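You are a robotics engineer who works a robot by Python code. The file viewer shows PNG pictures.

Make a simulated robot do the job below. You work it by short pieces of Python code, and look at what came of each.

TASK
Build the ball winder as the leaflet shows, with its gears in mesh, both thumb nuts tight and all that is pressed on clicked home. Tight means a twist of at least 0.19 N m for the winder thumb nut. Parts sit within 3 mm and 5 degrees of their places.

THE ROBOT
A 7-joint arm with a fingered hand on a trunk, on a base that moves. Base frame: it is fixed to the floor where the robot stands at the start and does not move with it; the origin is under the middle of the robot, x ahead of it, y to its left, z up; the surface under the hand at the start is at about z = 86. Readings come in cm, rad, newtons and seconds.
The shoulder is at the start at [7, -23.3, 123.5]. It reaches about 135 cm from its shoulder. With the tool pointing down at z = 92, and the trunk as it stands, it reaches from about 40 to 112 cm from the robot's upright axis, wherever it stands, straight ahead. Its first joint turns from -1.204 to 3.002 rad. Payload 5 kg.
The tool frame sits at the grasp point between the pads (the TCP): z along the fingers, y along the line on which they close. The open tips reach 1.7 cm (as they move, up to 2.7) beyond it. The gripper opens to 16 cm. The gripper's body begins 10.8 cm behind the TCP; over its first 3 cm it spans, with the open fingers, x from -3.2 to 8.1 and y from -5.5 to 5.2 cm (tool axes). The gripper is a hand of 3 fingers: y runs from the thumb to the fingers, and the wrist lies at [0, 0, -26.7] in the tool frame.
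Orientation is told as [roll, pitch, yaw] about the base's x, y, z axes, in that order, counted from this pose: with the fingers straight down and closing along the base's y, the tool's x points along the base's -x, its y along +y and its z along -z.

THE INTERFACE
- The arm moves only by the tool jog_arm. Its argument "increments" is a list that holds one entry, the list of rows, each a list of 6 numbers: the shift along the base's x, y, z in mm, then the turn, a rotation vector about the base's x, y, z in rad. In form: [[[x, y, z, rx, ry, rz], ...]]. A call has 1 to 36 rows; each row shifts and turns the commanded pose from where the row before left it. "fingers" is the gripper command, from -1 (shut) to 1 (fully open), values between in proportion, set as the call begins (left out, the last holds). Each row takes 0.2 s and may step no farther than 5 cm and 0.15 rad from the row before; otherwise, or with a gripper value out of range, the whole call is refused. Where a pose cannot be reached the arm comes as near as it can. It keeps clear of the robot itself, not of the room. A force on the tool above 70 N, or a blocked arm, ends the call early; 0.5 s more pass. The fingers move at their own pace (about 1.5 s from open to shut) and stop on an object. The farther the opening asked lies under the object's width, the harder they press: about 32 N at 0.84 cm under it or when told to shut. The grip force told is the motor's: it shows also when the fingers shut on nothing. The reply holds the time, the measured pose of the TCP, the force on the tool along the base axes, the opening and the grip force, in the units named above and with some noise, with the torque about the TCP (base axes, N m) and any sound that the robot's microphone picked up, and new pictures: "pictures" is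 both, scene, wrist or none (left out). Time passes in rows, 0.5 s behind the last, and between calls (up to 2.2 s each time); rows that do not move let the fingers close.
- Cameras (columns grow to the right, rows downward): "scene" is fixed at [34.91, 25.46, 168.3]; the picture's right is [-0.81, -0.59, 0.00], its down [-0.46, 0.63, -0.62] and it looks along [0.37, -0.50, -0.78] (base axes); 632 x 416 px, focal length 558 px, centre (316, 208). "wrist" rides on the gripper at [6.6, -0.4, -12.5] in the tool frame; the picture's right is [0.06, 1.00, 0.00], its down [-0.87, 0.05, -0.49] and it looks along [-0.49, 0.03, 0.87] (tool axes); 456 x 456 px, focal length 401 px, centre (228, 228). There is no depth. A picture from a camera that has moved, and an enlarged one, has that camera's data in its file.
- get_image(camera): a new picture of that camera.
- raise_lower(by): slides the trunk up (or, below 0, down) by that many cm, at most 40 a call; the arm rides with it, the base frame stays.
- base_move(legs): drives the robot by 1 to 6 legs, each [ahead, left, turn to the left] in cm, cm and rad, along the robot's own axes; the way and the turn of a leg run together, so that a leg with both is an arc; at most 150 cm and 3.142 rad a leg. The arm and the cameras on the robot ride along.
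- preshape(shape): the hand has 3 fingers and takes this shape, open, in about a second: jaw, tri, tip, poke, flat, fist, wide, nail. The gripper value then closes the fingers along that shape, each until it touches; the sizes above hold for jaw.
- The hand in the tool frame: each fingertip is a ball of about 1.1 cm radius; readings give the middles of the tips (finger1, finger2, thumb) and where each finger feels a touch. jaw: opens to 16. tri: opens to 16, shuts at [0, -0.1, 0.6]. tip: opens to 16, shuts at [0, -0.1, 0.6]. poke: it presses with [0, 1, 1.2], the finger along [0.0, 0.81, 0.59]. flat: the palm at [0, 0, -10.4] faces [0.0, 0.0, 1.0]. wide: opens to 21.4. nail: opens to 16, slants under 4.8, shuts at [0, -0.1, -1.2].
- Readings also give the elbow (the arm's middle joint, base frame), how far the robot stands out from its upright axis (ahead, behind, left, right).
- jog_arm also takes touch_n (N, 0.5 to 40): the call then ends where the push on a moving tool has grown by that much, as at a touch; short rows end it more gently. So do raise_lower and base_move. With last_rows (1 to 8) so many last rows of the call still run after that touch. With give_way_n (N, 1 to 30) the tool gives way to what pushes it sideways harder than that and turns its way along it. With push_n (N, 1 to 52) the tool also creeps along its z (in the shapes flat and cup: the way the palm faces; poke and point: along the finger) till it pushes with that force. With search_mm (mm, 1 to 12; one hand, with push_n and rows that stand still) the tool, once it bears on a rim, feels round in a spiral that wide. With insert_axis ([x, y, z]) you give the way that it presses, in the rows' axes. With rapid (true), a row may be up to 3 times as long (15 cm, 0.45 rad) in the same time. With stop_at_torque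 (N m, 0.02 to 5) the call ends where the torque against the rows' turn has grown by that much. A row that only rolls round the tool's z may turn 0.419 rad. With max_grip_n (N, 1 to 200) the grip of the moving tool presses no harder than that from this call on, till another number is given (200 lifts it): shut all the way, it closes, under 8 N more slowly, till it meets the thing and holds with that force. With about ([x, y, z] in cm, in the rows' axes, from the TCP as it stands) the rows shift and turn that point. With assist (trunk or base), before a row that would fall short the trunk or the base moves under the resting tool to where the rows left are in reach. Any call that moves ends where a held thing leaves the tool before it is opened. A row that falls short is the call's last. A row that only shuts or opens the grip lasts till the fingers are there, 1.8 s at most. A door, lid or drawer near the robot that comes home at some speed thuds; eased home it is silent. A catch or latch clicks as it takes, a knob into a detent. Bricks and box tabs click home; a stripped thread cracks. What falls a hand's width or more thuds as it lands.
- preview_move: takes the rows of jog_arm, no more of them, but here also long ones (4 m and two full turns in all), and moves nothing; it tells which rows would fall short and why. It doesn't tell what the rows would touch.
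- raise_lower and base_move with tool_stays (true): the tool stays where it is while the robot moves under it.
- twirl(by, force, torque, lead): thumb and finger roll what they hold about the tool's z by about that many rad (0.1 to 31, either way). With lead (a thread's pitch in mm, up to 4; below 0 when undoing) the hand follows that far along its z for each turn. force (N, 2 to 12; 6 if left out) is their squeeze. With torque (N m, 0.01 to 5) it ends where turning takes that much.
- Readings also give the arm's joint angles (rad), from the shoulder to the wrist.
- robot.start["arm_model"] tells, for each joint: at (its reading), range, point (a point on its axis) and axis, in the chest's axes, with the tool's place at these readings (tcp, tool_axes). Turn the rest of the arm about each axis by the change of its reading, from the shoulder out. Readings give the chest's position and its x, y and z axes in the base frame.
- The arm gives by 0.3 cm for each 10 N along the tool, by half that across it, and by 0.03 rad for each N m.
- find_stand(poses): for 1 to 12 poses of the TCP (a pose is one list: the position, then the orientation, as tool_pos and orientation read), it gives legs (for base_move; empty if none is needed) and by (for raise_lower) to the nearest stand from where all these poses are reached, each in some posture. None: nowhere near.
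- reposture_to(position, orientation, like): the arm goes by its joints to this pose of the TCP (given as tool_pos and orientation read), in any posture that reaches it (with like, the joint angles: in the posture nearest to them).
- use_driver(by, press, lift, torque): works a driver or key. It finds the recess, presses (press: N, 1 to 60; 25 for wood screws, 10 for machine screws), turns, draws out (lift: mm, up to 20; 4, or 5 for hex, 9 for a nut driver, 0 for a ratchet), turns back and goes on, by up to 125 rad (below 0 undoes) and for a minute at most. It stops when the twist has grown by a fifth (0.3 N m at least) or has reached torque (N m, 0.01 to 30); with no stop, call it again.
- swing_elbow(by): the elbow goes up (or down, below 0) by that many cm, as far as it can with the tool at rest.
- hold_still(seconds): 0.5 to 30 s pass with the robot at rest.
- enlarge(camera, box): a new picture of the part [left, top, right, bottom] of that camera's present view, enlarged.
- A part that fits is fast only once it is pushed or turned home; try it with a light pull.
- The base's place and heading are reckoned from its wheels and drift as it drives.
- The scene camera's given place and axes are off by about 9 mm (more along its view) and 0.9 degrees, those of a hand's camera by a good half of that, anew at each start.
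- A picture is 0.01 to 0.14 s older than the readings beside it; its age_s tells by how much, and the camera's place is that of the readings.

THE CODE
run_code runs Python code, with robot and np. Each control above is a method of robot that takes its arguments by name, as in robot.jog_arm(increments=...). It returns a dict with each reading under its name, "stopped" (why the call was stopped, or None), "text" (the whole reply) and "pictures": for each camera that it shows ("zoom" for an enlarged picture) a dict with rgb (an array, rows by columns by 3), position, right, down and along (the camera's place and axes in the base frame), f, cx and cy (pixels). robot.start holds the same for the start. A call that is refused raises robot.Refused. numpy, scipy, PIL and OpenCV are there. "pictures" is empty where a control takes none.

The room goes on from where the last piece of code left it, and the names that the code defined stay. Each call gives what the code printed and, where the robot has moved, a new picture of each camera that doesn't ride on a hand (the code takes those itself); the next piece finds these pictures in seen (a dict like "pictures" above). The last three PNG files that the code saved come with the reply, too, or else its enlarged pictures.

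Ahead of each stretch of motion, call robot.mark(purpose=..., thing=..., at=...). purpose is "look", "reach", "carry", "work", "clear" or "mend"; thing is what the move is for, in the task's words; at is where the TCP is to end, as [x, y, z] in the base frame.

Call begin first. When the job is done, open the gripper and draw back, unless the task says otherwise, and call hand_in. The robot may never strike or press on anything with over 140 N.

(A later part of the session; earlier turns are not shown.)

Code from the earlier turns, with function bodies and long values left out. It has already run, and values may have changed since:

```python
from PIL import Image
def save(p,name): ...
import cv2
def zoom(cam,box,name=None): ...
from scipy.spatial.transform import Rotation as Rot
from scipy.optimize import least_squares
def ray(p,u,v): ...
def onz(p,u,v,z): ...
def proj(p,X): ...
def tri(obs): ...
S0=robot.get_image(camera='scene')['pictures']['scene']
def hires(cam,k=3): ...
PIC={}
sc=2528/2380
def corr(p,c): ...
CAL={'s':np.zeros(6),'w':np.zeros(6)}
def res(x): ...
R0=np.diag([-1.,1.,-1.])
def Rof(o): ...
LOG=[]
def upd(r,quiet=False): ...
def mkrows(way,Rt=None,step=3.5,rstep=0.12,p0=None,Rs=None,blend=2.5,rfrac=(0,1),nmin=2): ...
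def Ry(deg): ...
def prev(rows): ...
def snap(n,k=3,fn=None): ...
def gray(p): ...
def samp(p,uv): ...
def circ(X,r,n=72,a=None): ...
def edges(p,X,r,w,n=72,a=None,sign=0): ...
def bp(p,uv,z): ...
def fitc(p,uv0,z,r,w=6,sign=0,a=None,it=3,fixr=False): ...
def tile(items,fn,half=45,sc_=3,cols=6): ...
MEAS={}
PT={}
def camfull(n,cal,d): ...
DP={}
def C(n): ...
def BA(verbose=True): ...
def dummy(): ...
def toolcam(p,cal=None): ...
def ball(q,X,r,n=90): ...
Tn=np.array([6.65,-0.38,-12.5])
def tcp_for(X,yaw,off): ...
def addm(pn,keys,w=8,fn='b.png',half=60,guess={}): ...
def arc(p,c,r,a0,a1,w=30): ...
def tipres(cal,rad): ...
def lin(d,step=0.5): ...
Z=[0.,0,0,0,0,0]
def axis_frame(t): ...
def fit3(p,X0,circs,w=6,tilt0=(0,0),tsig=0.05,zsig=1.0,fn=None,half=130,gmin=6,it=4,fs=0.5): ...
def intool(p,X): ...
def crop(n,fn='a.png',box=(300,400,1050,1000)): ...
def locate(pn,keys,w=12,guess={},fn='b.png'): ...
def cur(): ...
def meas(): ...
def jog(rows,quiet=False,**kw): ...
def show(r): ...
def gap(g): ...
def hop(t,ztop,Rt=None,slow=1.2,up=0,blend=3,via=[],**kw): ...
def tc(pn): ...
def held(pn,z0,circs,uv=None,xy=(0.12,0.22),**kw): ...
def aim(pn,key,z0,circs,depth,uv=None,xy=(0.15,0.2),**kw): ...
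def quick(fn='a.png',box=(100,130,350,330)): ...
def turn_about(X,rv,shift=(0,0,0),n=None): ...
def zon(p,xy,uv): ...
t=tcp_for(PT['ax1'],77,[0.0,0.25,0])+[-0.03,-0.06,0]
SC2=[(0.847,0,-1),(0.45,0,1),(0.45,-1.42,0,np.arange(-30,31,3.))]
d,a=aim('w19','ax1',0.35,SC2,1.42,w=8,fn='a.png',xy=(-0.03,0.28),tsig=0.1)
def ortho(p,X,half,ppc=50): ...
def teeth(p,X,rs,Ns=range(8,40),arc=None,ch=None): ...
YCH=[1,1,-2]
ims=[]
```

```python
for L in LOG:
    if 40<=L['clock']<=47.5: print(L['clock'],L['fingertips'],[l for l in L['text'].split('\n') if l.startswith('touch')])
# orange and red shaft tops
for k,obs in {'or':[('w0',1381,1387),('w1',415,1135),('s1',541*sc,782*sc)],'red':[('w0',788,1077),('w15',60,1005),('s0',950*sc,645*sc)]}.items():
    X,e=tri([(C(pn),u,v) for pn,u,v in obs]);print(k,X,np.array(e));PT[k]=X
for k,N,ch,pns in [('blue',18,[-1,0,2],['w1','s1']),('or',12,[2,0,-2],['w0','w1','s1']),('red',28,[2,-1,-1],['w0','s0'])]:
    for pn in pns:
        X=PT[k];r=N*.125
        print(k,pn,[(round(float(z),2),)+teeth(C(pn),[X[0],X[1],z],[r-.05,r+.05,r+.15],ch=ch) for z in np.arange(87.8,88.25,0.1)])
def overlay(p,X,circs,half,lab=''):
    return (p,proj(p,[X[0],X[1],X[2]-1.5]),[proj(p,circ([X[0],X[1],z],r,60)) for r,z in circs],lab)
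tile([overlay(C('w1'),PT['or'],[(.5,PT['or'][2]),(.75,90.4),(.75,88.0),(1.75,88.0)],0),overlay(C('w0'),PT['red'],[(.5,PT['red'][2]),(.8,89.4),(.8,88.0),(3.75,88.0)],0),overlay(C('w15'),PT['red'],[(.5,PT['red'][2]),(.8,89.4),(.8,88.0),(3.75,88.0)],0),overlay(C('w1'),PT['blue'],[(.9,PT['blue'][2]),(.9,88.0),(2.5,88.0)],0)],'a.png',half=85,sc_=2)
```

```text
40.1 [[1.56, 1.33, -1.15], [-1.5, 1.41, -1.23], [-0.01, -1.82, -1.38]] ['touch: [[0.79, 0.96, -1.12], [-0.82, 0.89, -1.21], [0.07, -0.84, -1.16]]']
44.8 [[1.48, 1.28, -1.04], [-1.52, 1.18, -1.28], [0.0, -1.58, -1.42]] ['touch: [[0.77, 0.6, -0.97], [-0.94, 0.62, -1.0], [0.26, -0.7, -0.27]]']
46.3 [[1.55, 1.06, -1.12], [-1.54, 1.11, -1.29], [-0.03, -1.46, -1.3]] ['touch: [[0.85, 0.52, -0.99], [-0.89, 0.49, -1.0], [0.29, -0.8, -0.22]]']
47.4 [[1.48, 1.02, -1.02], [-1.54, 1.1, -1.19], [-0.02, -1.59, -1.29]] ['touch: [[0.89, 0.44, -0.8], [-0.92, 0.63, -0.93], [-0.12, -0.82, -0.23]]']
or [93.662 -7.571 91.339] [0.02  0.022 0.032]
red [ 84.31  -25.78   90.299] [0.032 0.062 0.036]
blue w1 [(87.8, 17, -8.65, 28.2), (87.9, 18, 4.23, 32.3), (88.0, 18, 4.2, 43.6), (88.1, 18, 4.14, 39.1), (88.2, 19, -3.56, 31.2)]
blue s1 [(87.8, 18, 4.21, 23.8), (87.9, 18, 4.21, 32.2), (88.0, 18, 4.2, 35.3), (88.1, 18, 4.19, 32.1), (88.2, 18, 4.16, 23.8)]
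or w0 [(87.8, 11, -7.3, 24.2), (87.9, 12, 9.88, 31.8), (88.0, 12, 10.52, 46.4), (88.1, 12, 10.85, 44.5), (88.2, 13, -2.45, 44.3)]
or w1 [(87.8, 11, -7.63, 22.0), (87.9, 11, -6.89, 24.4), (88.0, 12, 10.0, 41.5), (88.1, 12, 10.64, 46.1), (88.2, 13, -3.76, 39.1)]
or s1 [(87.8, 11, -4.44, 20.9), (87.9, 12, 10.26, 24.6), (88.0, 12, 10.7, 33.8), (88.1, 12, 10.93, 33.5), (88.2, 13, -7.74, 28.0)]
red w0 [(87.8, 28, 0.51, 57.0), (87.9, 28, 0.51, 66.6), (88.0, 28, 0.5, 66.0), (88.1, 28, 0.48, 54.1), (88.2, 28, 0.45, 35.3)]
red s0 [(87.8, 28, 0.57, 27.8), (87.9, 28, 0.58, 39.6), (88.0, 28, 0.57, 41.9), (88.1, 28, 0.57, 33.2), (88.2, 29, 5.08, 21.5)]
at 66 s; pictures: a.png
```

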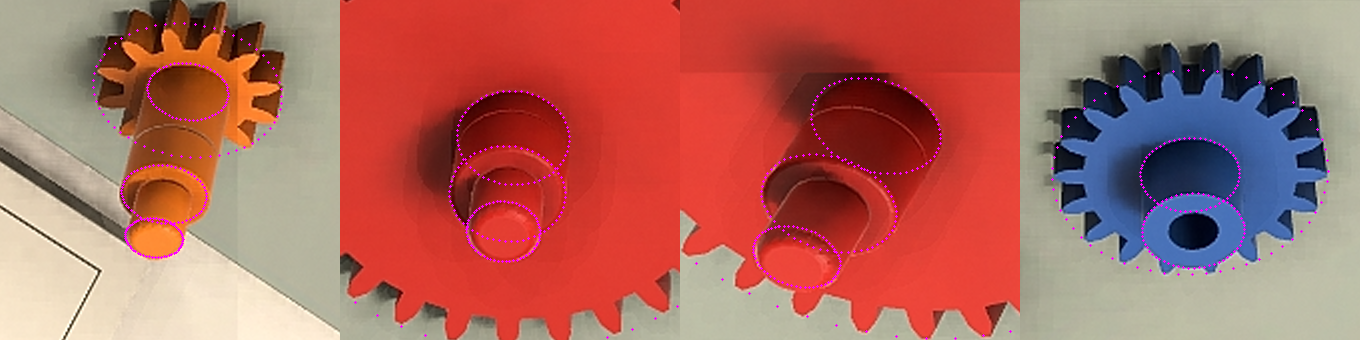

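```python
robot.mark(purpose='clear',thing='white spacer',at=[68,-17,94])
jog([Z],fingers=gap(2.4),quiet=True)
t=tcp_for(PT['yel'],77,[0.0,0.12,0]);t[2]=88.3
robot.mark(purpose='reach',thing='yellow gear',at=[t[0],t[1],88.0])
p0,_=cur()
jog(mkrows([[p0[0],p0[1],96.5],[73.5,-10.5,98]],Ry(77)),quiet=True)
upd(robot.preshape(shape='nail'),True)
rows=mkrows([[t[0],t[1],95.5],t+[0,0,1.2]],Ry(77),step=1.6)+lin([0,0,-1.2],0.4)
r=jog(rows,fingers=gap(4.4),max_grip_n=12);print(r['fingertips'])
snap('w20',3);crop('w20',box=(200,300,1150,1050))
YC=[(0.45,0,1)]
Xt,ax=held('w20',-0.78,YC,xy=(0,0.12),tsig=0.003,w=16,zsig=0.05);print(Xt)
```

```text
meas-cmd [ 0.02 -0.13 -0.11] [0.002 0.001 0.001]
   meas-cmd [ 0.28 -0.05  0.04] [0.003 0.002 0.001]
clock:72.5 | tool_pos:[76.83, -6.97, 88.13] | orientation:[0.001, -0.002, 1.345] | contact_force:[0.4, 0.6, -1.0] | torque:[0.01, -0.02, 0.01] | finger_gap:4.21 | grasp_force:0.1 | joint angles:[1.908, 0.405, -2.051, 1.765, -1.176, 0.236, -0.014]
   meas-cmd [ 0.03 -0.01 -0.17] [0.002 0.001 0.001]
[[1.44, 3.06, -1.16], [-1.57, 3.23, -1.2], [0.04, -3.38, -1.38]]
fit3 [0.088 0.065 0.757] tilt deg [-0.  0.] med 0.1 n 93
[-0.088  0.065 -0.757]
at 73 s; pictures: scene, a.png
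```

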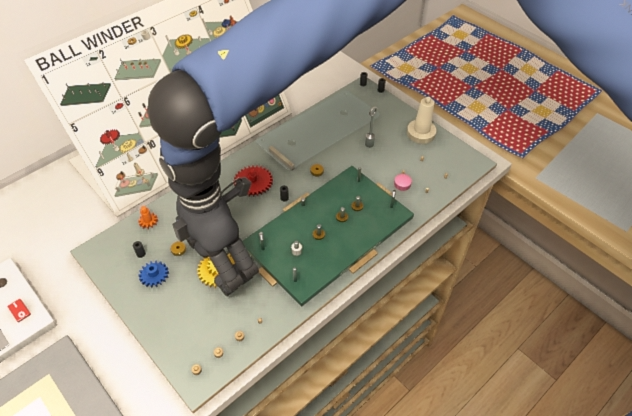

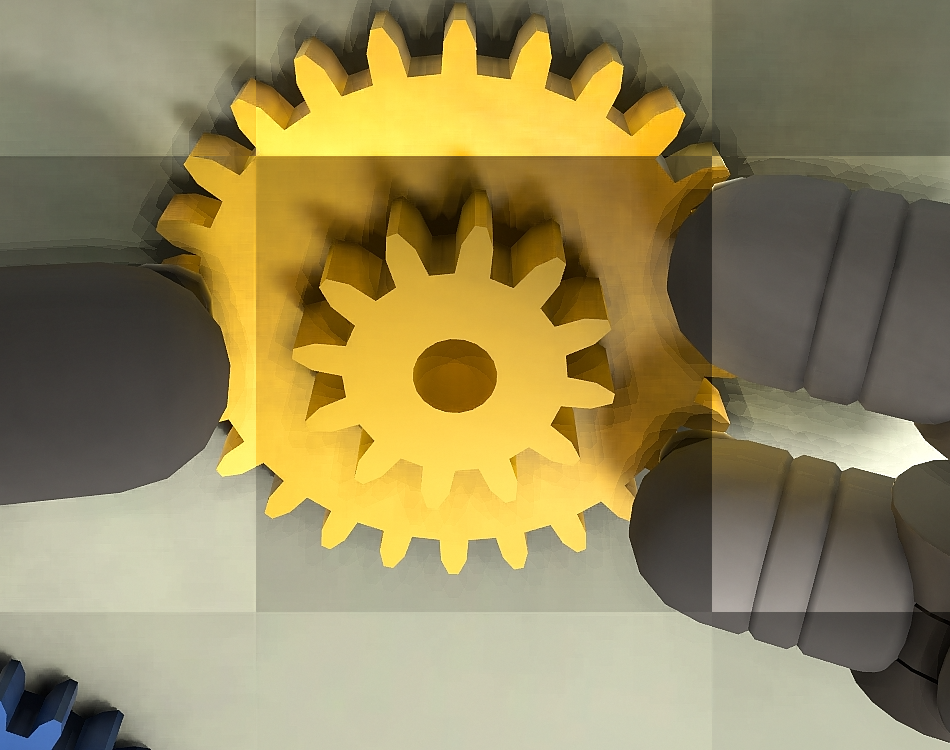

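```python
r=jog(lin(Ry(77)@[-0.06,0,0]+[0,0,-0.2],0.1)+[Z]*3,fingers=-1,max_grip_n=12);print(r['fingertips'])
assert r['grasp_force']>6 and r['finger_gap']>1.8
t=tcp_for(PT['ax2'],77,[0.0,0.1,0])
robot.mark(purpose='carry',thing='yellow gear',at=[t[0],t[1],89.7])
r=jog(lin([0,0,1.5],0.75));print(r['fingertips'])
snap('w21',3);crop('w21',box=(200,250,1150,950))
```

```text
clock:74.5 | tool_pos:[76.68, -6.9, 88.05] | orientation:[0.002, -0.004, 1.347] | contact_force:[-0.1, 0.4, 4.2] | torque:[-0.02, 0.0, 0.0] | finger_gap:2.33 | grasp_force:11.6 | joint angles:[1.906, 0.405, -2.051, 1.765, -1.175, 0.232, -0.014]
   >> ['mean force: [0.28, 0.61, 3.75]', 'touch: [[1.07, 1.34, -1.03], [-0.99, 1.52, -0.58], [0.08, -1.56, -1.03]]']
   meas-cmd [-0.13  0.01 -0.05] [0.004 0.001 0.003]
[[1.54, 1.97, -1.26], [-1.51, 2.22, -1.27], [0.02, -2.5, -1.42]]
clock:75.3 | tool_pos:[76.75, -6.92, 89.58] | orientation:[0.0, -0.002, 1.345] | contact_force:[-0.6, 0.6, -0.1] | torque:[-0.05, -0.02, -0.01] | finger_gap:2.12 | grasp_force:12.0 | joint angles:[1.922, 0.41, -2.04, 1.77, -1.19, 0.246, -0.012]
   >> ['touch: [[1.39, 1.24, -0.81], [-0.98, 1.4, -0.23], [0.41, -1.76, -0.34]]']
   meas-cmd [-0.06 -0.01 -0.02] [ 0.002 -0.     0.001]
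[[1.46, 1.93, -1.16], [-1.47, 2.09, -1.2], [0.0, -2.49, -1.27]]
at 75 s; pictures: scene, a.png
```

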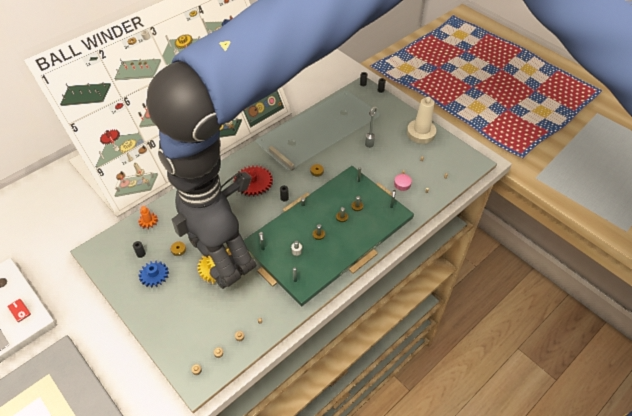

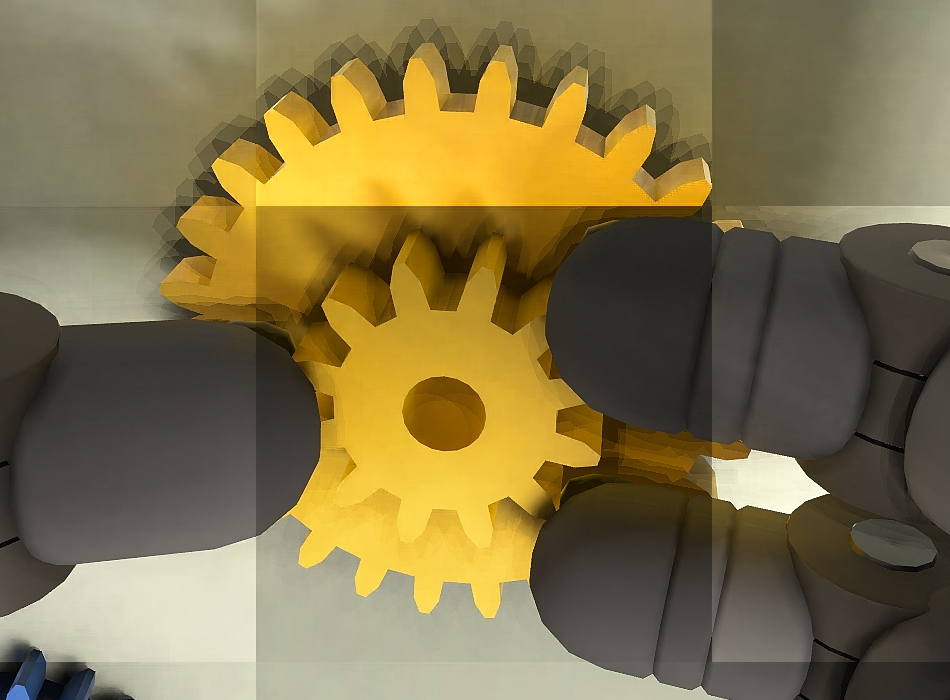

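```python
GP=[0.235,-0.31,0.17,0.165,0.06,-0.02]  # tip, root, half widths (root, knee, tip), knee height
def gearpts(N,z,g=None):
    g=GP if g is None else g;rp=N*.125;P=[];T=[]
    for i in range(N):
        th=2*np.pi*i/N;c,s=np.cos(th),np.sin(th);Rm=np.array([[c,-s],[s,c]])
        a2=2*np.pi/N;nx=np.array([[np.cos(a2),-np.sin(a2)],[np.sin(a2),np.cos(a2)]])@[rp+g[1],-g[2]]
        V=np.array([[rp+g[1],-g[2]],[rp+g[5],-g[3]],[rp+g[0],-g[4]],[rp+g[0],g[4]],[rp+g[5],g[3]],[rp+g[1],g[2]],nx])
        for j,ts in enumerate([(.35,.7),(.3,.7),(.5,),(.3,.7),(.3,.65),(.35,.65)]):
            for t in ts:P.append(np.r_[Rm@(V[j]*(1-t)+V[j+1]*t),z]);T.append(np.r_[Rm@(V[j+1]-V[j]),0])
    return np.array(P),np.array(T)
def ringpts(r,z,a=None,rep=1):
    a=np.radians(np.arange(0,360,5.) if a is None else a)
    return circ([0,0,z],r,a=a),np.stack([-np.sin(a),np.cos(a),0*a],1)
def cat(*ms): return np.vstack([m[0] for m in ms]),np.vstack([m[1] for m in ms])
def Rp(x): return axis_frame(x[3:5])@Rot.from_rotvec([0,0,x[5]]).as_matrix()
def fitm(p,x0,model,w=6,sig=(1,1,1,.1,.1,.3),it=5,gmin=4,fn=None,half=300,sc_=1,fs=0.6,mask=None,quiet=False,shape=None):
    x0=np.array(x0,float);x=x0.copy();H,W=p['rgb'].shape[:2];g=None if shape is None else np.array(shape,float)
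    for k in range(it):
        P,T=model if g is None else model(g);T=T/np.linalg.norm(T,axis=1)[:,None]
        ww=max(2.5,w/1.6**k);E=proj(p,x[:3]+P@Rp(x).T);Tt=proj(p,x[:3]+(P+0.01*T)@Rp(x).T)-E;Tt/=np.linalg.norm(Tt,axis=1)[:,None]
        N=np.stack([Tt[:,1],-Tt[:,0]],1);t=np.arange(-ww,ww+.01,0.25);uv=E[:,None]+N[:,None]*t[None,:,None]
        I=samp(p,uv);G=np.linalg.norm(np.gradient(I,axis=1)/0.25,axis=2)*np.exp(-0.5*(t/(1.2*ww))**2)
        i=G.argmax(1);U=uv[np.arange(len(i)),i];ok=(i>0)&(i<len(t)-1)&(G.max(1)>gmin)&(U[:,0]>3)&(U[:,0]<W-3)&(U[:,1]>3)&(U[:,1]<H-3)
        if mask is not None: ok&=mask(I[:,0])|mask(I[:,-1])
        def res(y):
            Pm=P if g is None else model(y[6:])[0]
            return np.r_[((proj(p,y[:3]+Pm[ok]@Rp(y).T)-U[ok])*N[ok]).sum(1),(y[:6]-x0)/sig]
        s=least_squares(res,x if g is None else np.r_[x,g],loss='cauchy',f_scale=max(fs,ww/4 if k<it-1 else fs));x=s.x[:6]
        if g is not None:g=s.x[6:]
    inl=(np.abs(s.fun[:-6])<1).sum()
    if not quiet:print('fitm',x[:3],'tilt',np.degrees(x[3:5]).round(1),'spin',round(np.degrees(x[5]),2),'inl',inl,'/',ok.sum(),'' if g is None else g)
    if fn:tile([(p,proj(p,x[:3]),[proj(p,x[:3]+P[ok]@Rp(x).T)],'')],fn,half=half,sc_=sc_)
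    return x,inl,g
def yelm(g=None,ph=np.radians(-2.95-12.0)):
    P,T=gearpts(26,-1.1,g);Rm=Rot.from_rotvec([0,0,ph]).as_matrix()
    return cat(gearpts(12,0,g),(P@Rm.T,T@Rm.T),ringpts(0.445,0))
ym=lambda I:(I[:,0]-I[:,2])>70
q=tc('w20')
x20,_,g=fitm(q,[0.088,0.065,0.85,0,0,np.radians(12-77.06)],yelm,w=8,sig=(1,1,1,.02,.02,.3),shape=GP,mask=ym,fn='b.png',half=350)
GP[:]=list(g)
best=max((fitm(tc('w21'),[-0.03,-0.05,0.75,np.radians(tx),np.radians(ty),x20[5]+np.radians(ds)],yelm(),w=10,mask=ym,quiet=True) for tx in (4,9) for ty in (-3,3) for ds in (-8,-5,-2)),key=lambda b:b[1])
x21,_,_=fitm(tc('w21'),best[0],yelm(),w=4,mask=ym,fn='a.png',half=380)
```

```text
fitm [0.029 0.063 0.87 ] tilt [-0.3 -0.5] spin -65.16 inl 365 / 410 [ 0.223 -0.317  0.182  0.161  0.06   0.001]
fitm [-0.082 -0.061  0.819] tilt [ 6.2 -0.6] spin -71.47 inl 305 / 343
at 75 s; pictures: b.png, a.png
```

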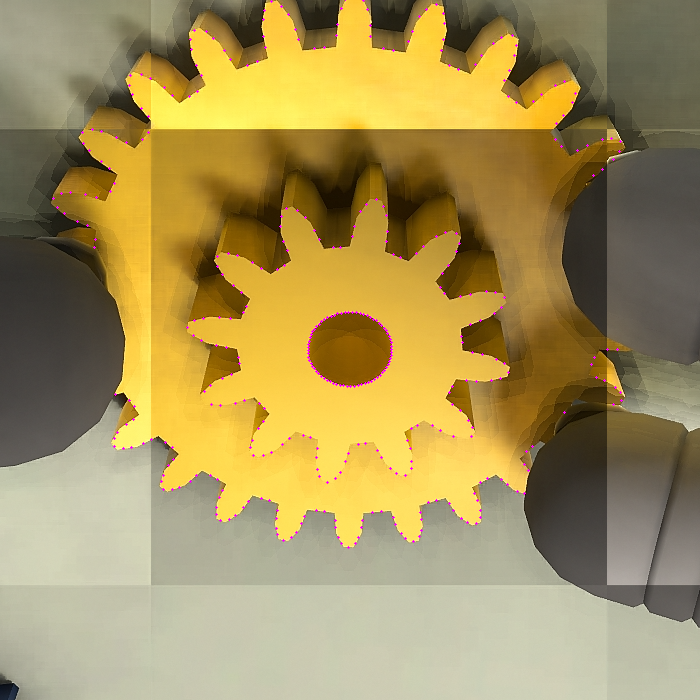

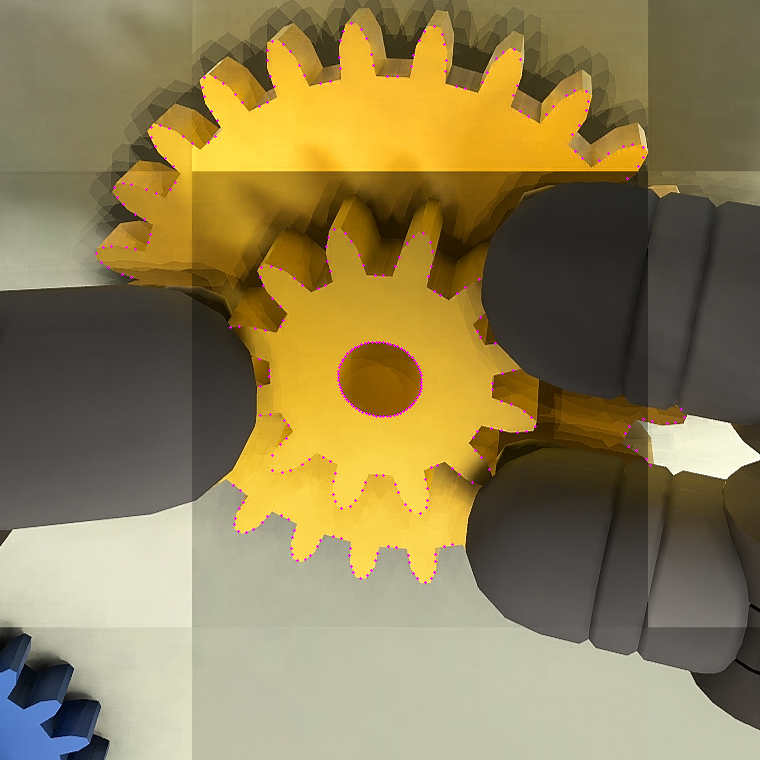

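```python
def Rz(a): return Rot.from_rotvec([0,0,a]).as_matrix()
def pose_for(x,depth,Pw,spin):
    """tool pose that puts the part's lower mouth at Pw, upright, with that spin"""
    Rt=Rz(spin)@Rp(x).T@R0;m=x[:3]+Rp(x)@[0,0,-depth]
    return np.asarray(Pw)-Rt@R0@m,Rt
def world(pn,x):
    p=C(pn);q=tc(pn);Mw=np.stack([p['right'],p['down'],p['along']],1);Mt=np.stack([q['right'],q['down'],q['along']],1)
    Rw=Mw@Mt.T;return p['position']+Rw@(x[:3]-q['position']),Rw@Rp(x)
def report(pn,x,depth,P):
    X,Rw=world(pn,x);B=X-Rw[:,2]*depth;sp=np.degrees(np.arctan2(Rw[1,0]-Rw[0,1],Rw[0,0]+Rw[1,1]))
    print('axis',Rw[:,2],'spin',round(sp,2),'mouth',B,'pin-mouth',P-B);return P-B,Rw[:,2],sp,B
t,Rt=pose_for(x21,1.9,PT['ax2']+[0,0,0.55],x21[5]+np.radians(77));print(t)
jog(hop(t,96.5,Rt,slow=1.2))
snap('w22',3);crop('w22','c.png',box=(0,0,1368,1368))
p=locate('w22',['ax1','ax3','gpin','pBL','pFL'])
x22,_,_=fitm(tc('w22'),x21,yelm(),w=10,mask=ym)
d,a,sp,B=report('w22',x22,1.9,PT['ax2'])
```

```text
[ 66.523 -21.826  92.847]
clock:78.5 | tool_pos:[66.51, -21.77, 92.9] | orientation:[-0.108, 0.007, 1.347] | contact_force:[-0.8, 0.2, -0.1] | torque:[0.0, 0.0, -0.01] | finger_gap:2.09 | grasp_force:12.0 | joint angles:[2.049, 0.719, -2.087, 2.15, -1.236, 0.082, 0.024]
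   >> ['touch: [[1.32, 1.22, -0.72], [-1.05, 1.31, -0.25], [0.43, -1.71, -0.28]]']
   meas-cmd [-0.01  0.06  0.05] [ 0.003 -0.     0.004]
locate w22 [ 0.     0.    -0.002  0.061 -0.059 -0.015] {'ax1': 1.0, 'ax3': 4.8, 'gpin': 0.8, 'pBL': 0.2, 'pFL': 0.7}
fitm [-0.085 -0.077  0.809] tilt [ 6.5 -0.6] spin -71.77 inl 301 / 323 
axis [ 0.007 -0.006  1.   ] spin 5.52 mouth [ 66.371 -21.932  91.696] pin-mouth [ 0.109  0.041 -0.477]
at 79 s; pictures: scene, c.png, b.png
```

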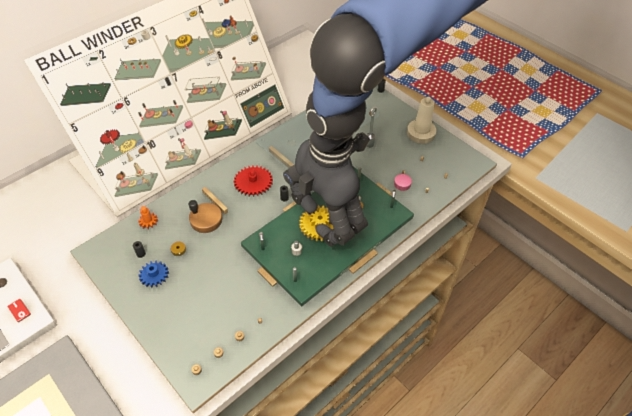

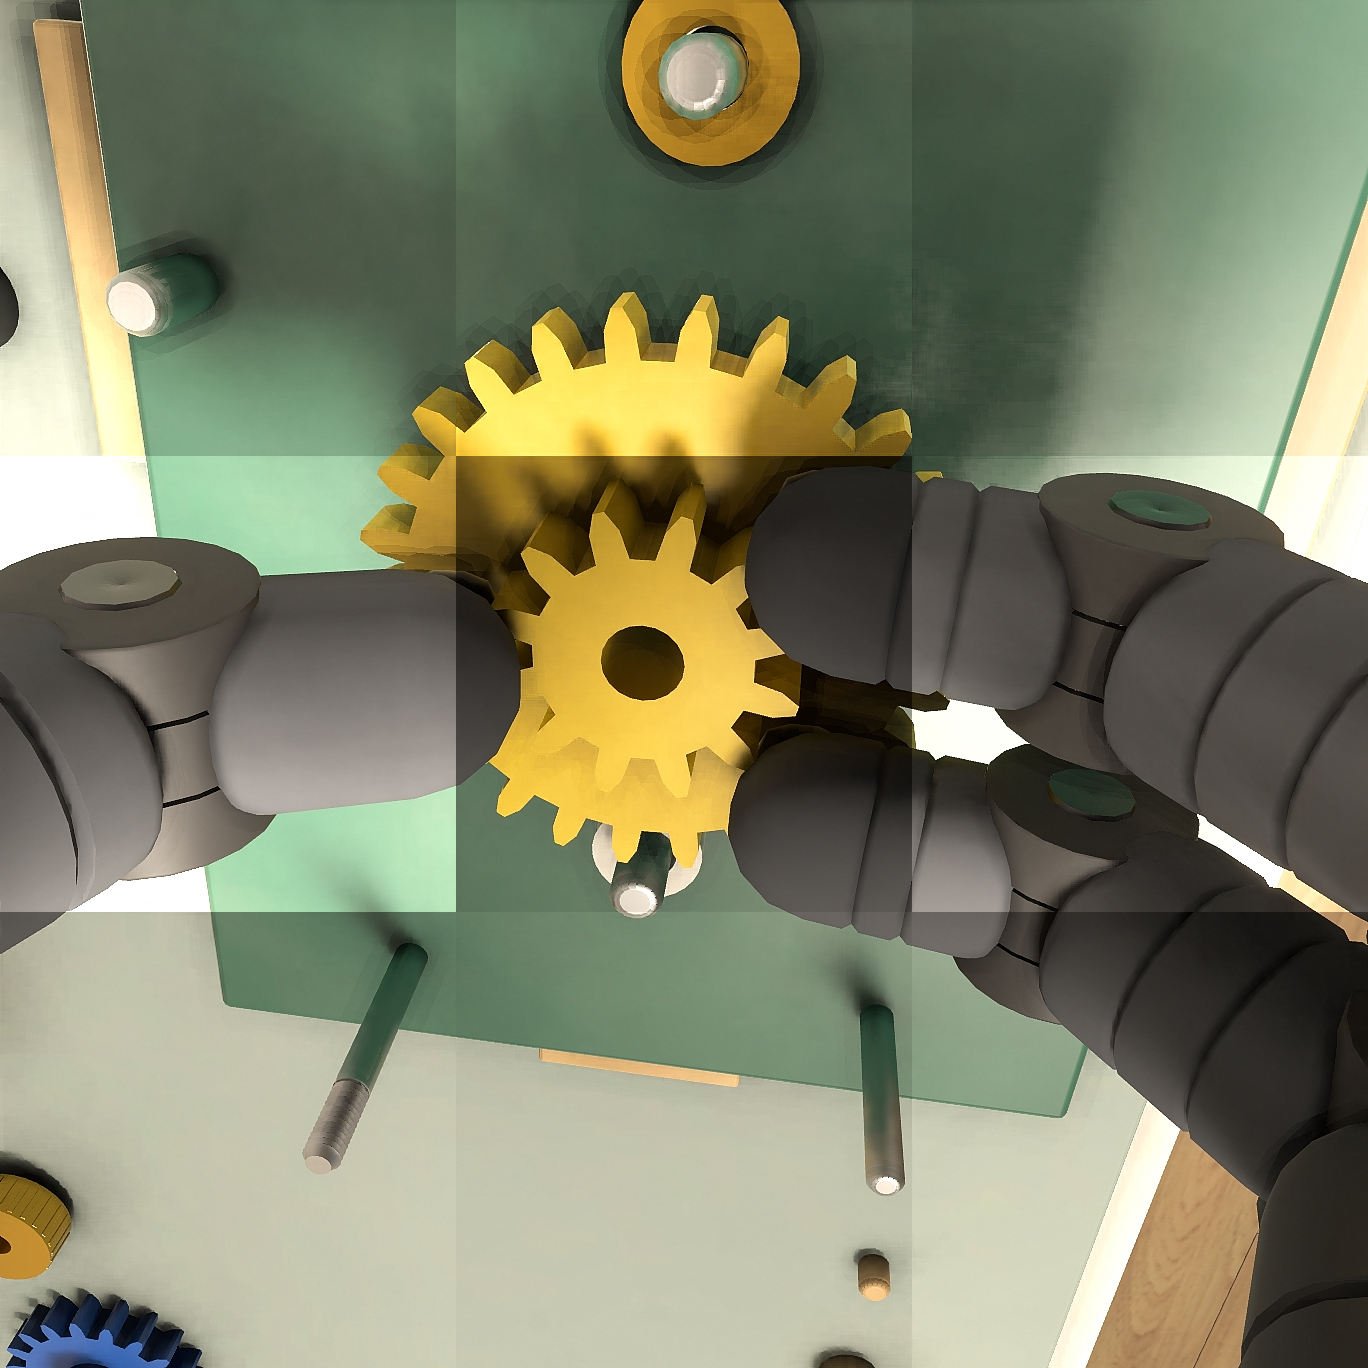

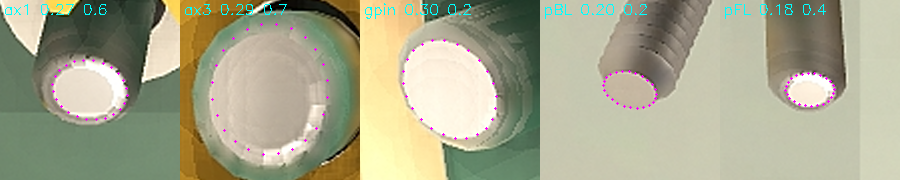

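```python
r=jog(lin([d[0],d[1],-0.2])+lin([0,0,-2.85],0.3),touch_n=5)
quick(box=(80,80,380,380));
```

```text
clock:81.4 | tool_pos:[66.55, -21.82, 90.03] | orientation:[-0.108, 0.007, 1.347] | contact_force:[-0.3, -0.4, -0.4] | torque:[0.0, 0.01, 0.0] | finger_gap:2.09 | grasp_force:12.1 | joint angles:[2.018, 0.71, -2.108, 2.143, -1.208, 0.044, 0.023]
   >> ['touch: [[1.26, 1.17, -0.68], [-0.87, 1.31, -0.3], [0.29, -1.62, -0.32]]', "stopped in row 11: the force on the tool changed by as much as was asked; the commanded pose now lies on the row's line, as far along as the tool got"]
   meas-cmd [-0.08 -0.03  0.  ] [ 0.003 -0.     0.004]
at 81 s; pictures: scene, a.png
```

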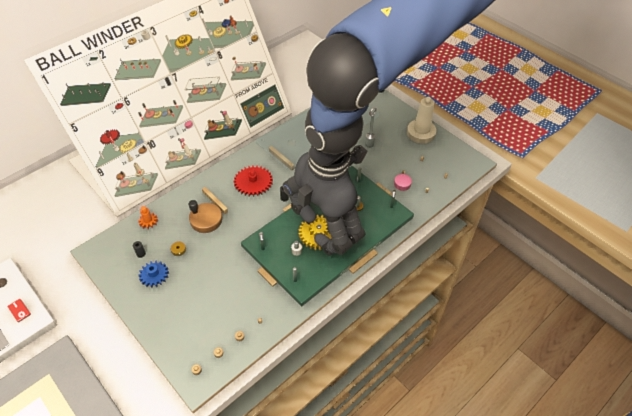

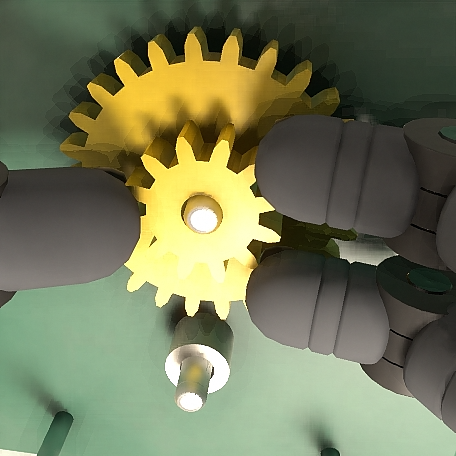

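```python
robot.mark(purpose='clear',thing='yellow gear',at=[66.6,-21.8,94])
jog(lin([0,0,0.25],0.15),fingers=gap(3.7),quiet=True)
t=tcp_for(PT['blue'],115,[0.0,0.2,0]);t[2]=88.35
robot.mark(purpose='reach',thing='blue gear',at=[t[0],t[1],88.05])
rows=hop(t,95.8,Ry(115));prev(rows)
r=jog(rows);print(r['fingertips'])
snap('w23',3);crop('w23',box=(100,250,1150,1050))
def blum(): return cat(gearpts(18,-1.4),ringpts(0.445,0),ringpts(0.9,0))
bm=lambda I:(I[:,2]-I[:,0])>30
x23,_,_=fitm(tc('w23'),[0,0.2,89.37-r['tool_pos'][2],0,0,np.radians(4.2-115)],blum(),w=16,it=6,sig=(1,1,1,.02,.02,.1),mask=bm)
```

```text
meas-cmd [-0.1   0.08 -0.06] [ 0.003 -0.     0.004]
every row is in reach
fingertips at the last pose, as now bent (base frame): [[83.2, -2.5, 89.5], [81.8, 0.2, 89.6], [87.8, 1.3, 89.7]]
clock:86.0 | tool_pos:[84.96, 0.03, 88.32] | orientation:[0.004, -0.005, 2.008] | contact_force:[-0.7, -0.1, 0.1] | torque:[0.01, 0.02, 0.02] | finger_gap:3.64 | grasp_force:0.0 | joint angles:[1.904, 0.218, -2.112, 1.487, -1.129, 0.361, -0.747]
   meas-cmd [-0.09  0.05 -0.03] [0.003 0.006 0.001]
[[1.49, 2.93, -1.23], [-1.5, 2.87, -1.17], [-0.03, -3.08, -1.25]]
fitm [-0.     0.072  1.051] tilt [-0.2 -0.4] spin -110.85 inl 286 / 300
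at 86 s; pictures: scene, a.png
```

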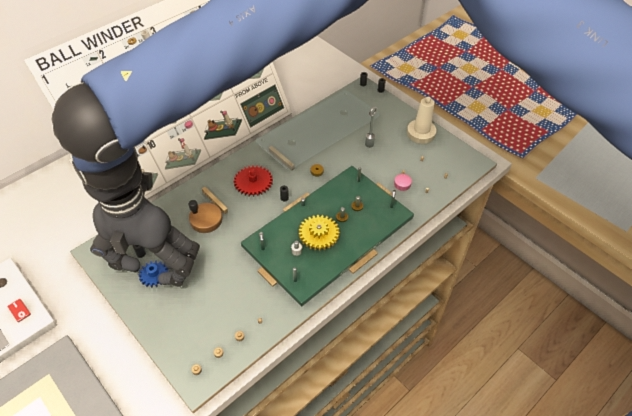

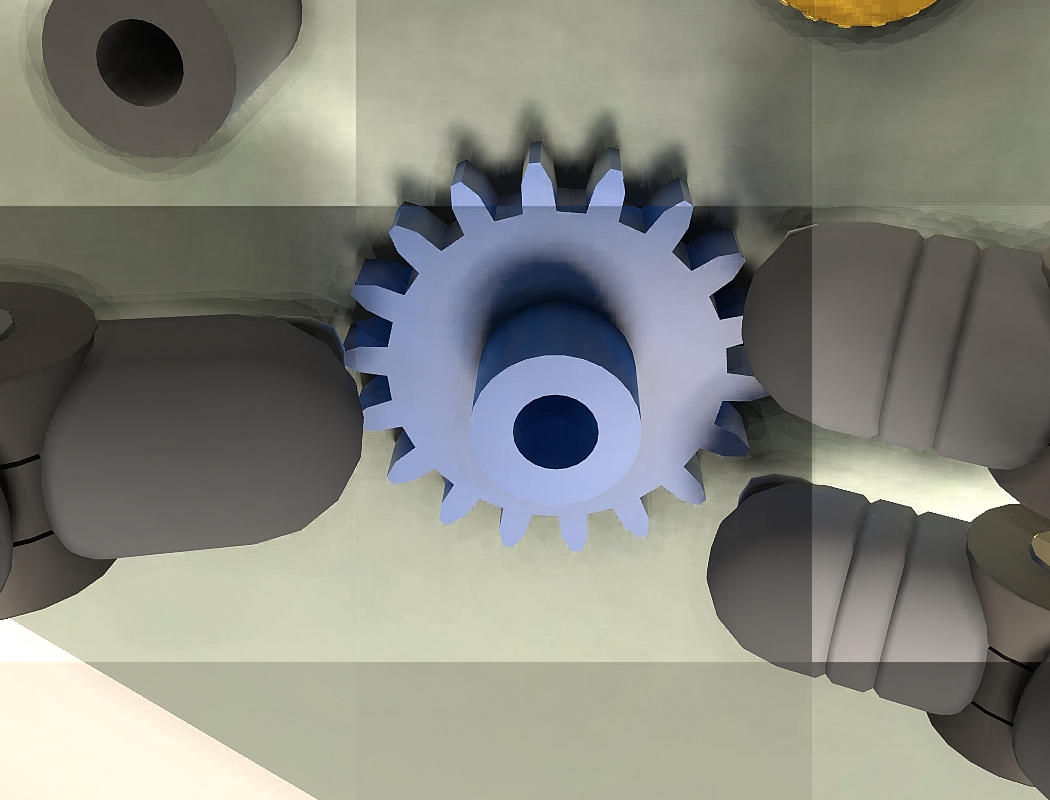

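```python
def szoom(X,half=40):
    c=proj(corr(S0,CAL['s']),X);hw=half*632/416
    z=robot.enlarge(camera='scene',box=[c[0]-hw,c[1]-half,c[0]+hw,c[1]+half])['pictures']['zoom']
    z=dict(z);gray(z);return corr(z,CAL['s'])
ys=szoom(PT['ax2']-[0,0,1],36)
xy_,_,_=fitm(ys,np.r_[PT['ax2'][:2],90.7,0,0,np.radians(5.5)],yelm(),w=4,sig=(.3,.3,.05,.02,.02,.3),mask=ym)
r=jog(lin(Ry(115)@[0,-0.1,0]+[0,0,-0.27],0.15)+[Z]*5,fingers=-1,max_grip_n=9);print(r['fingertips'])
assert r['grasp_force']>5
robot.mark(purpose='carry',thing='blue gear',at=[65.4,-27.3,89.7])
r=jog(lin([0,0,1.5],0.75));print(r['fingertips'])
snap('w24',3)
best=max((fitm(tc('w24'),[0,0.2,1.32,np.radians(tx),0,x23[5]+np.radians(ds)],blum(),w=12,mask=bm,quiet=True) for tx in (-4,0,4) for ds in (-4,0,4)),key=lambda b:b[1])
x24,_,_=fitm(tc('w24'),best[0],blum(),w=4,mask=bm,fn='a.png',half=290)
```

```text
fitm [ 66.449 -21.851  90.971] tilt [-0.3 -0.3] spin 4.07 inl 468 / 483 
clock:87.8 | tool_pos:[85.13, -0.04, 88.07] | orientation:[0.002, -0.005, 2.008] | contact_force:[0.2, 0.6, -0.4] | torque:[-0.02, 0.01, -0.02] | finger_gap:0.57 | grasp_force:9.3 | joint angles:[1.901, 0.216, -2.114, 1.484, -1.127, 0.36, -0.749]
   >> ['mean force: [0.1, 0.07, -0.01]', 'touch: [[0.73, 0.76, -1.2], [-0.7, 0.68, -1.24], [-0.16, -0.71, -1.26]]']
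   meas-cmd [-0.01 -0.06 -0.01] [0.004 0.004 0.001]
[[1.51, 1.11, -1.15], [-1.5, 1.15, -1.24], [0.01, -1.62, -1.42]]
clock:88.5 | tool_pos:[84.91, 0.02, 89.67] | orientation:[0.001, -0.005, 2.008] | contact_force:[-0.1, -0.3, 0.7] | torque:[0.0, -0.01, 0.02] | finger_gap:0.34 | grasp_force:5.9 | joint angles:[1.916, 0.22, -2.105, 1.489, -1.141, 0.37, -0.749]
   >> ['touch: [[0.72, 0.73, -1.27], [-0.74, 0.69, -1.11], [-0.13, -0.65, -1.23]]']
   meas-cmd [-0.23 -0.    0.09] [0.004 0.003 0.001]
[[1.53, 1.04, -1.13], [-1.51, 1.18, -1.07], [0.01, -1.62, -1.42]]
fitm [0.043 0.259 1.407] tilt [-3.6  0.2] spin -111.2 inl 170 / 178
at 89 s; pictures: scene, a.png
```

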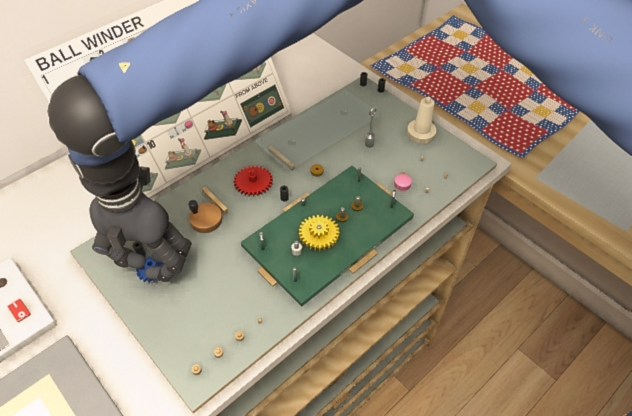

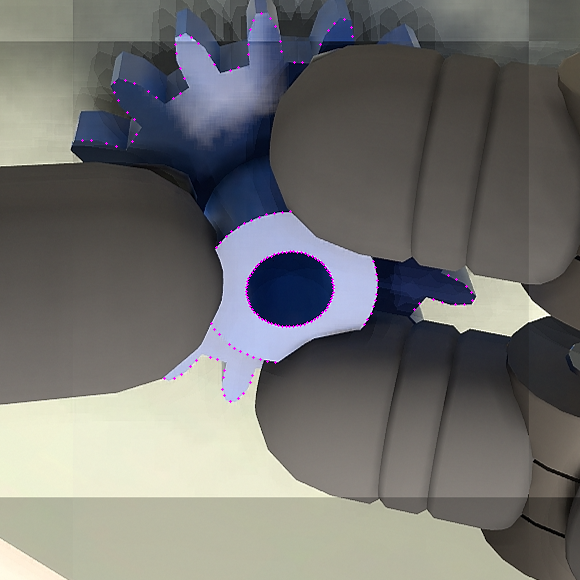

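```python
def meshspin(A,phiA,NA,B,NB,near):
    th=np.degrees(np.arctan2(B[1]-A[1],B[0]-A[0]));fA=(th-phiA)/(360/NA);phi=th+180-(0.5-fA)*360/NB
    return phi+np.round((near-phi)/(360/NB))*360/NB
YL=-14.95
spB=meshspin(PT['ax2'],4.07+YL,26,PT['ax3'],18,np.degrees(x24[5])+79);print(spB)
t,Rt=pose_for(x24,2.2,PT['ax3']+[0,0,0.55],np.radians(spB));print(t)
jog(hop(t,96.0,Rt,slow=1.2))
snap('w25',3);crop('w25','c.png',box=(200,0,1200,1300))
p=locate('w25',['ax1','ax2','ax4','gpin'])
x25,_,_=fitm(tc('w25'),x24,blum(),w=12,mask=bm,it=6,fn='a.png',half=200)
d,a,sp,B=report('w25',x25,2.2,PT['ax3'])
xy_,_,_=fitm(p,np.r_[PT['ax2'][:2],90.72,0,0,np.radians(4.07)],yelm(),w=6,sig=(.3,.3,.3,.02,.02,.3),mask=ym)
print('want',meshspin(PT['ax2'],np.degrees(xy_[5])+YL,26,PT['ax3'],18,sp))
```

```text
-25.67202758876242
[ 65.409 -27.369  92.537]
clock:92.2 | tool_pos:[65.45, -27.22, 92.64] | orientation:[0.063, -0.01, 1.496] | contact_force:[-0.6, -0.3, -0.1] | torque:[0.01, 0.0, 0.01] | finger_gap:0.34 | grasp_force:7.2 | joint angles:[2.061, 0.803, -2.124, 2.068, -1.262, 0.264, -0.293]
   >> ['touch: [[0.67, 0.77, -1.24], [-0.84, 0.63, -1.1], [-0.07, -0.59, -1.27]]']
   meas-cmd [0.04 0.15 0.1 ] [ 0.006 -0.001  0.003]
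locate w25 [ 0.     0.     0.001 -0.004  0.008 -0.009] {'ax1': 0.4, 'ax2': 1.1, 'ax4': 11.1, 'gpin': 12.9}
fitm [0.036 0.262 1.409] tilt [-3.8 -0.3] spin -111.37 inl 104 / 109 
axis [-0.001 -0.014  1.   ] spin -25.62 mouth [ 65.036 -27.154  91.783] pin-mouth [ 0.207 -0.165 -0.575]
fitm [ 66.484 -21.915  90.909] tilt [-4.8  0.3] spin 3.87 inl 95 / 165 
want -25.387237798474743
at 92 s; pictures: scene, c.png, b.png, a.png
```

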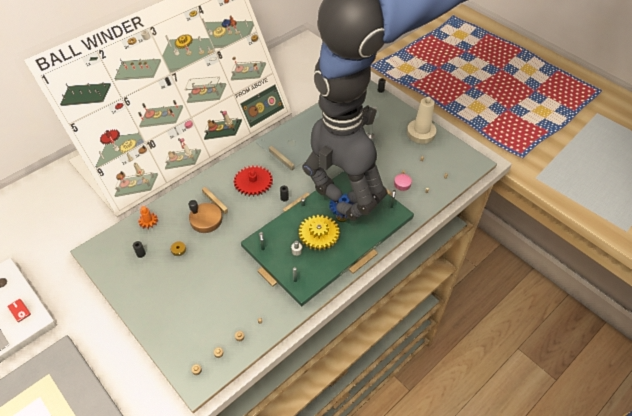

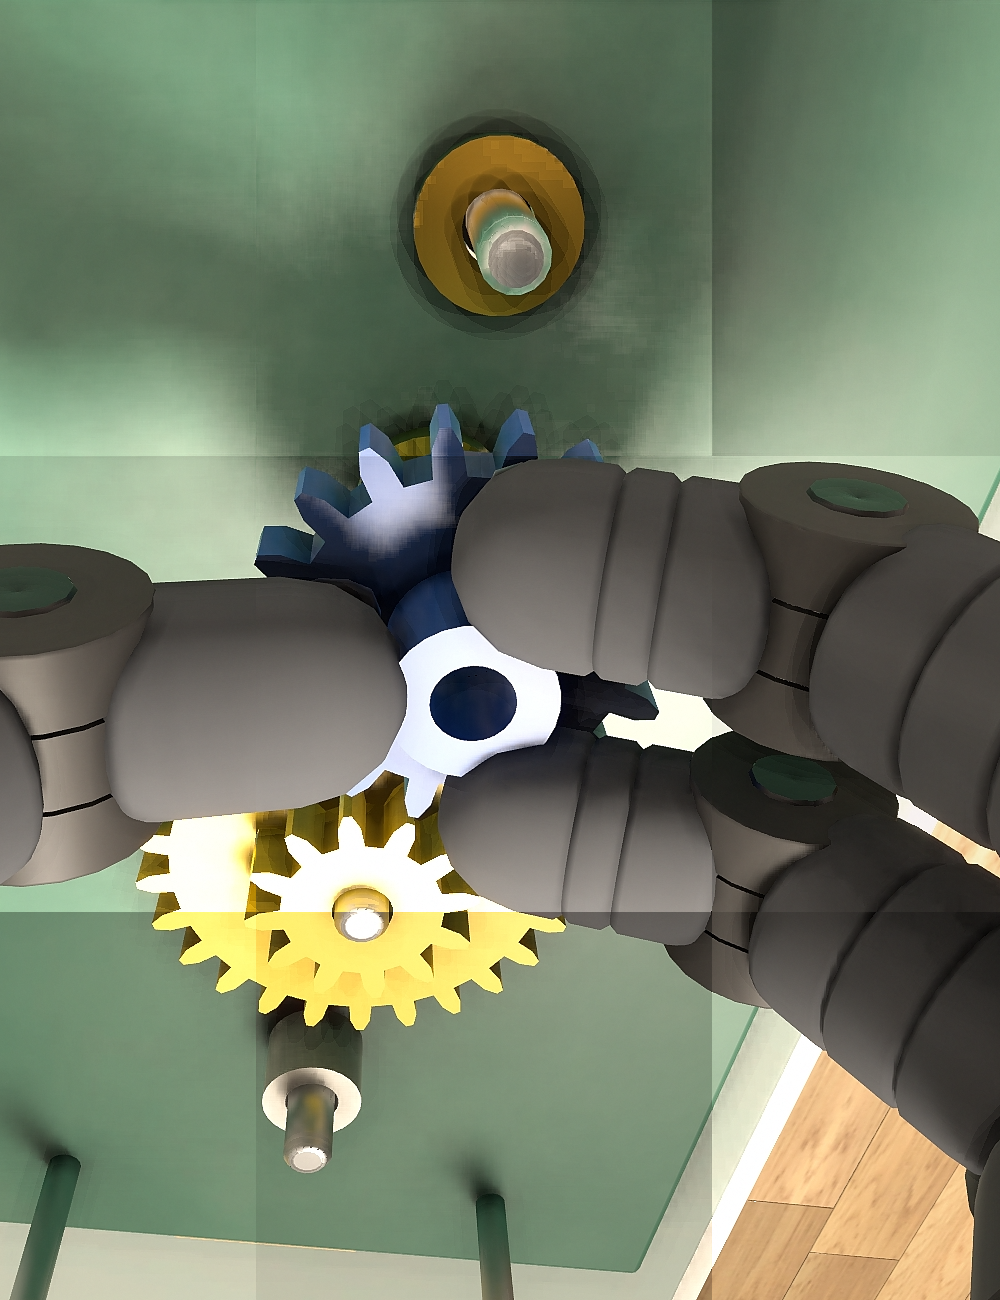

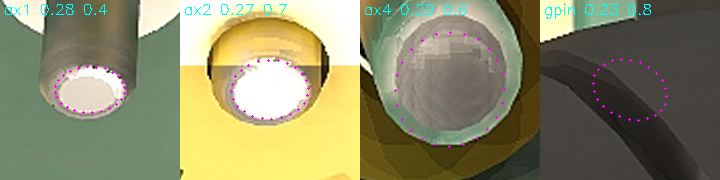

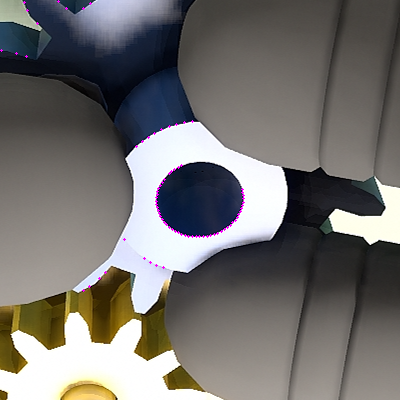

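```python
def locate2(pn,obs):
    def res(d):
        q=camfull(pn,CAL['w'],d)
        return np.r_[d/[.002,.002,.002,.08,.08,.06],np.concatenate([(proj(q,PT[k])-c)/s for k,c,s in obs])]
    s=least_squares(res,np.zeros(6),loss='soft_l1',f_scale=2);DP[pn]=s.x;q=C(pn)
    print('locate',pn,s.x.round(3),{k:(proj(q,PT[k])-c).round(1).tolist() for k,c,e in obs});return q
p=locate2('w25',[('ax1',MEAS[('ax1','w25')][0],1),('ax2',MEAS[('ax2','w25')][0],1.5),('ax4',np.array([717,257.]),2)])
d,a,sp,B=report('w25',x25,2.2,PT['ax3'])
for n,p in PIC.items():
    if n[0]=='w' and 'r' in p:
        R=Rof(p['r']['orientation']);e=p['position']-R@Tn-p['r']['tool_pos'];print(n,e.round(2),(e+DP[n][3:]).round(2) if n in DP else '',p['r']['robot x, y, heading'],p['r']['chest position'])
```

```text
locate w25 [-0.     0.     0.001  0.007  0.005 -0.002] {'ax1': [0.3, -0.2], 'ax2': [-0.0, 0.7], 'ax4': [-0.6, -0.3]}
axis [-0.001 -0.013  1.   ] spin -25.6 mouth [ 65.047 -27.157  91.789] pin-mouth [ 0.196 -0.161 -0.581]
w1 [-0.25 -0.    0.04] [-0.19  0.02  0.04] [-0.16, -0.33, 0.001] [0.41, -0.41, 123.41]
w2 [-0.02 -0.05 -0.03] [-0.11 -0.01 -0.03] [-0.16, -0.33, 0.001] [0.48, -0.4, 123.47]
w3 [ 0.04 -0.05 -0.  ] [ 0.03 -0.09 -0.03] [-0.16, -0.33, 0.001] [0.46, -0.32, 123.47]
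w4 [-0.15 -0.14 -0.02] [-0.08 -0.09  0.01] [-0.16, -0.33, 0.001] [0.46, -0.32, 123.47]
w5 [-0.15 -0.15 -0.01]  [-0.16, -0.33, 0.001] [0.46, -0.32, 123.47]
w6 [-0.01 -0.11 -0.06] [-0.04 -0.13 -0.04] [-0.16, -0.33, 0.001] [0.62, -0.52, 123.5]
w7 [-0.09 -0.12 -0.16] [-0.08 -0.08 -0.02] [-0.16, -0.33, 0.001] [0.58, -0.56, 123.5]
w8 [-0.15 -0.    0.14] [-0.11 -0.04  0.14] [-0.16, -0.33, 0.001] [0.59, -0.55, 123.5]
w9 [-0.19 -0.08 -0.05]  [-0.16, -0.33, 0.001] [0.67, -0.27, 123.4]
w10 [ 0.05 -0.07 -0.03]  [-0.16, -0.33, 0.001] [0.64, -0.26, 123.4]
w11 [-0.15 -0.12 -0.05] [-0.2  -0.05 -0.03] [-0.16, -0.33, 0.001] [0.47, -0.44, 123.51]
w12 [-0.13 -0.15  0.04]  [-0.16, -0.33, 0.001] [0.66, -0.24, 123.41]
w13 [ 0.03 -0.04 -0.15] [ 0.06 -0.07 -0.19] [-0.16, -0.33, 0.001] [0.48, -0.67, 123.55]
w14 [-0.04 -0.06  0.05] [-0.15 -0.09 -0.06] [-0.16, -0.33, 0.001] [0.44, -0.59, 123.65]
w15 [-0.21 -0.12 -0.03] [-0.1  -0.13 -0.03] [-0.16, -0.33, 0.001] [0.54, -0.6, 123.73]
w16 [-0.17 -0.15 -0.03]  [-0.16, -0.33, 0.001] [0.51, -0.56, 123.61]
w17 [-0.13 -0.04 -0.02]  [-0.16, -0.33, 0.001] [0.51, -0.55, 123.6]
w18 [-0.1  -0.    0.12]  [-0.16, -0.33, 0.001] [0.49, -0.55, 123.6]
w19 [-0.09 -0.13 -0.06] [-0.07 -0.13 -0.02] [-0.16, -0.33, 0.001] [0.56, -0.46, 123.56]
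w20 [-0.07 -0.01  0.08]  [-0.16, -0.33, 0.001] [0.7, -0.35, 123.44]
w21 [-0.11 -0.02  0.04]  [-0.16, -0.33, 0.001] [0.56, -0.44, 123.5]
w22 [-0.12 -0.06 -0.1 ] [-0.06 -0.12 -0.12] [-0.16, -0.33, 0.001] [0.48, -0.49, 123.59]
w23 [-0.12  0.08  0.1 ]  [-0.16, -0.33, 0.001] [0.55, -0.2, 123.63]
w24 [ 0.01  0.1  -0.14]  [-0.16, -0.33, 0.001] [0.51, -0.2, 123.63]
w25 [-0.2   0.01 -0.06] [-0.19  0.02 -0.07] [-0.16, -0.33, 0.001] [0.55, -0.6, 123.55]
at 92 s; pictures: none, as the robot has not moved
```

```python
OFF=np.array([0.11,0.0,0.0])
r=jog(lin([d[0],d[1],-0.15])+[Z]+lin([0,0,-2.95],0.3),touch_n=5)
quick(box=(80,100,380,400));
```

```text
clock:94.0 | tool_pos:[65.66, -27.61, 91.81] | orientation:[0.063, -0.008, 1.496] | contact_force:[1.0, 1.1, 1.5] | torque:[0.03, -0.01, -0.02] | finger_gap:0.38 | grasp_force:8.5 | joint angles:[2.049, 0.806, -2.126, 2.059, -1.258, 0.251, -0.304]
   >> ['touch: [[0.74, 0.67, -1.26], [-0.79, 0.45, -0.93], [-0.08, -0.76, -1.33]]', "stopped in row 7: the force on the tool changed by as much as was asked; the commanded pose now lies on the row's line, as far along as the tool got"]
   meas-cmd [ 0.06 -0.08  0.  ] [ 0.004 -0.001  0.003]
at 94 s; pictures: scene, a.png
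```

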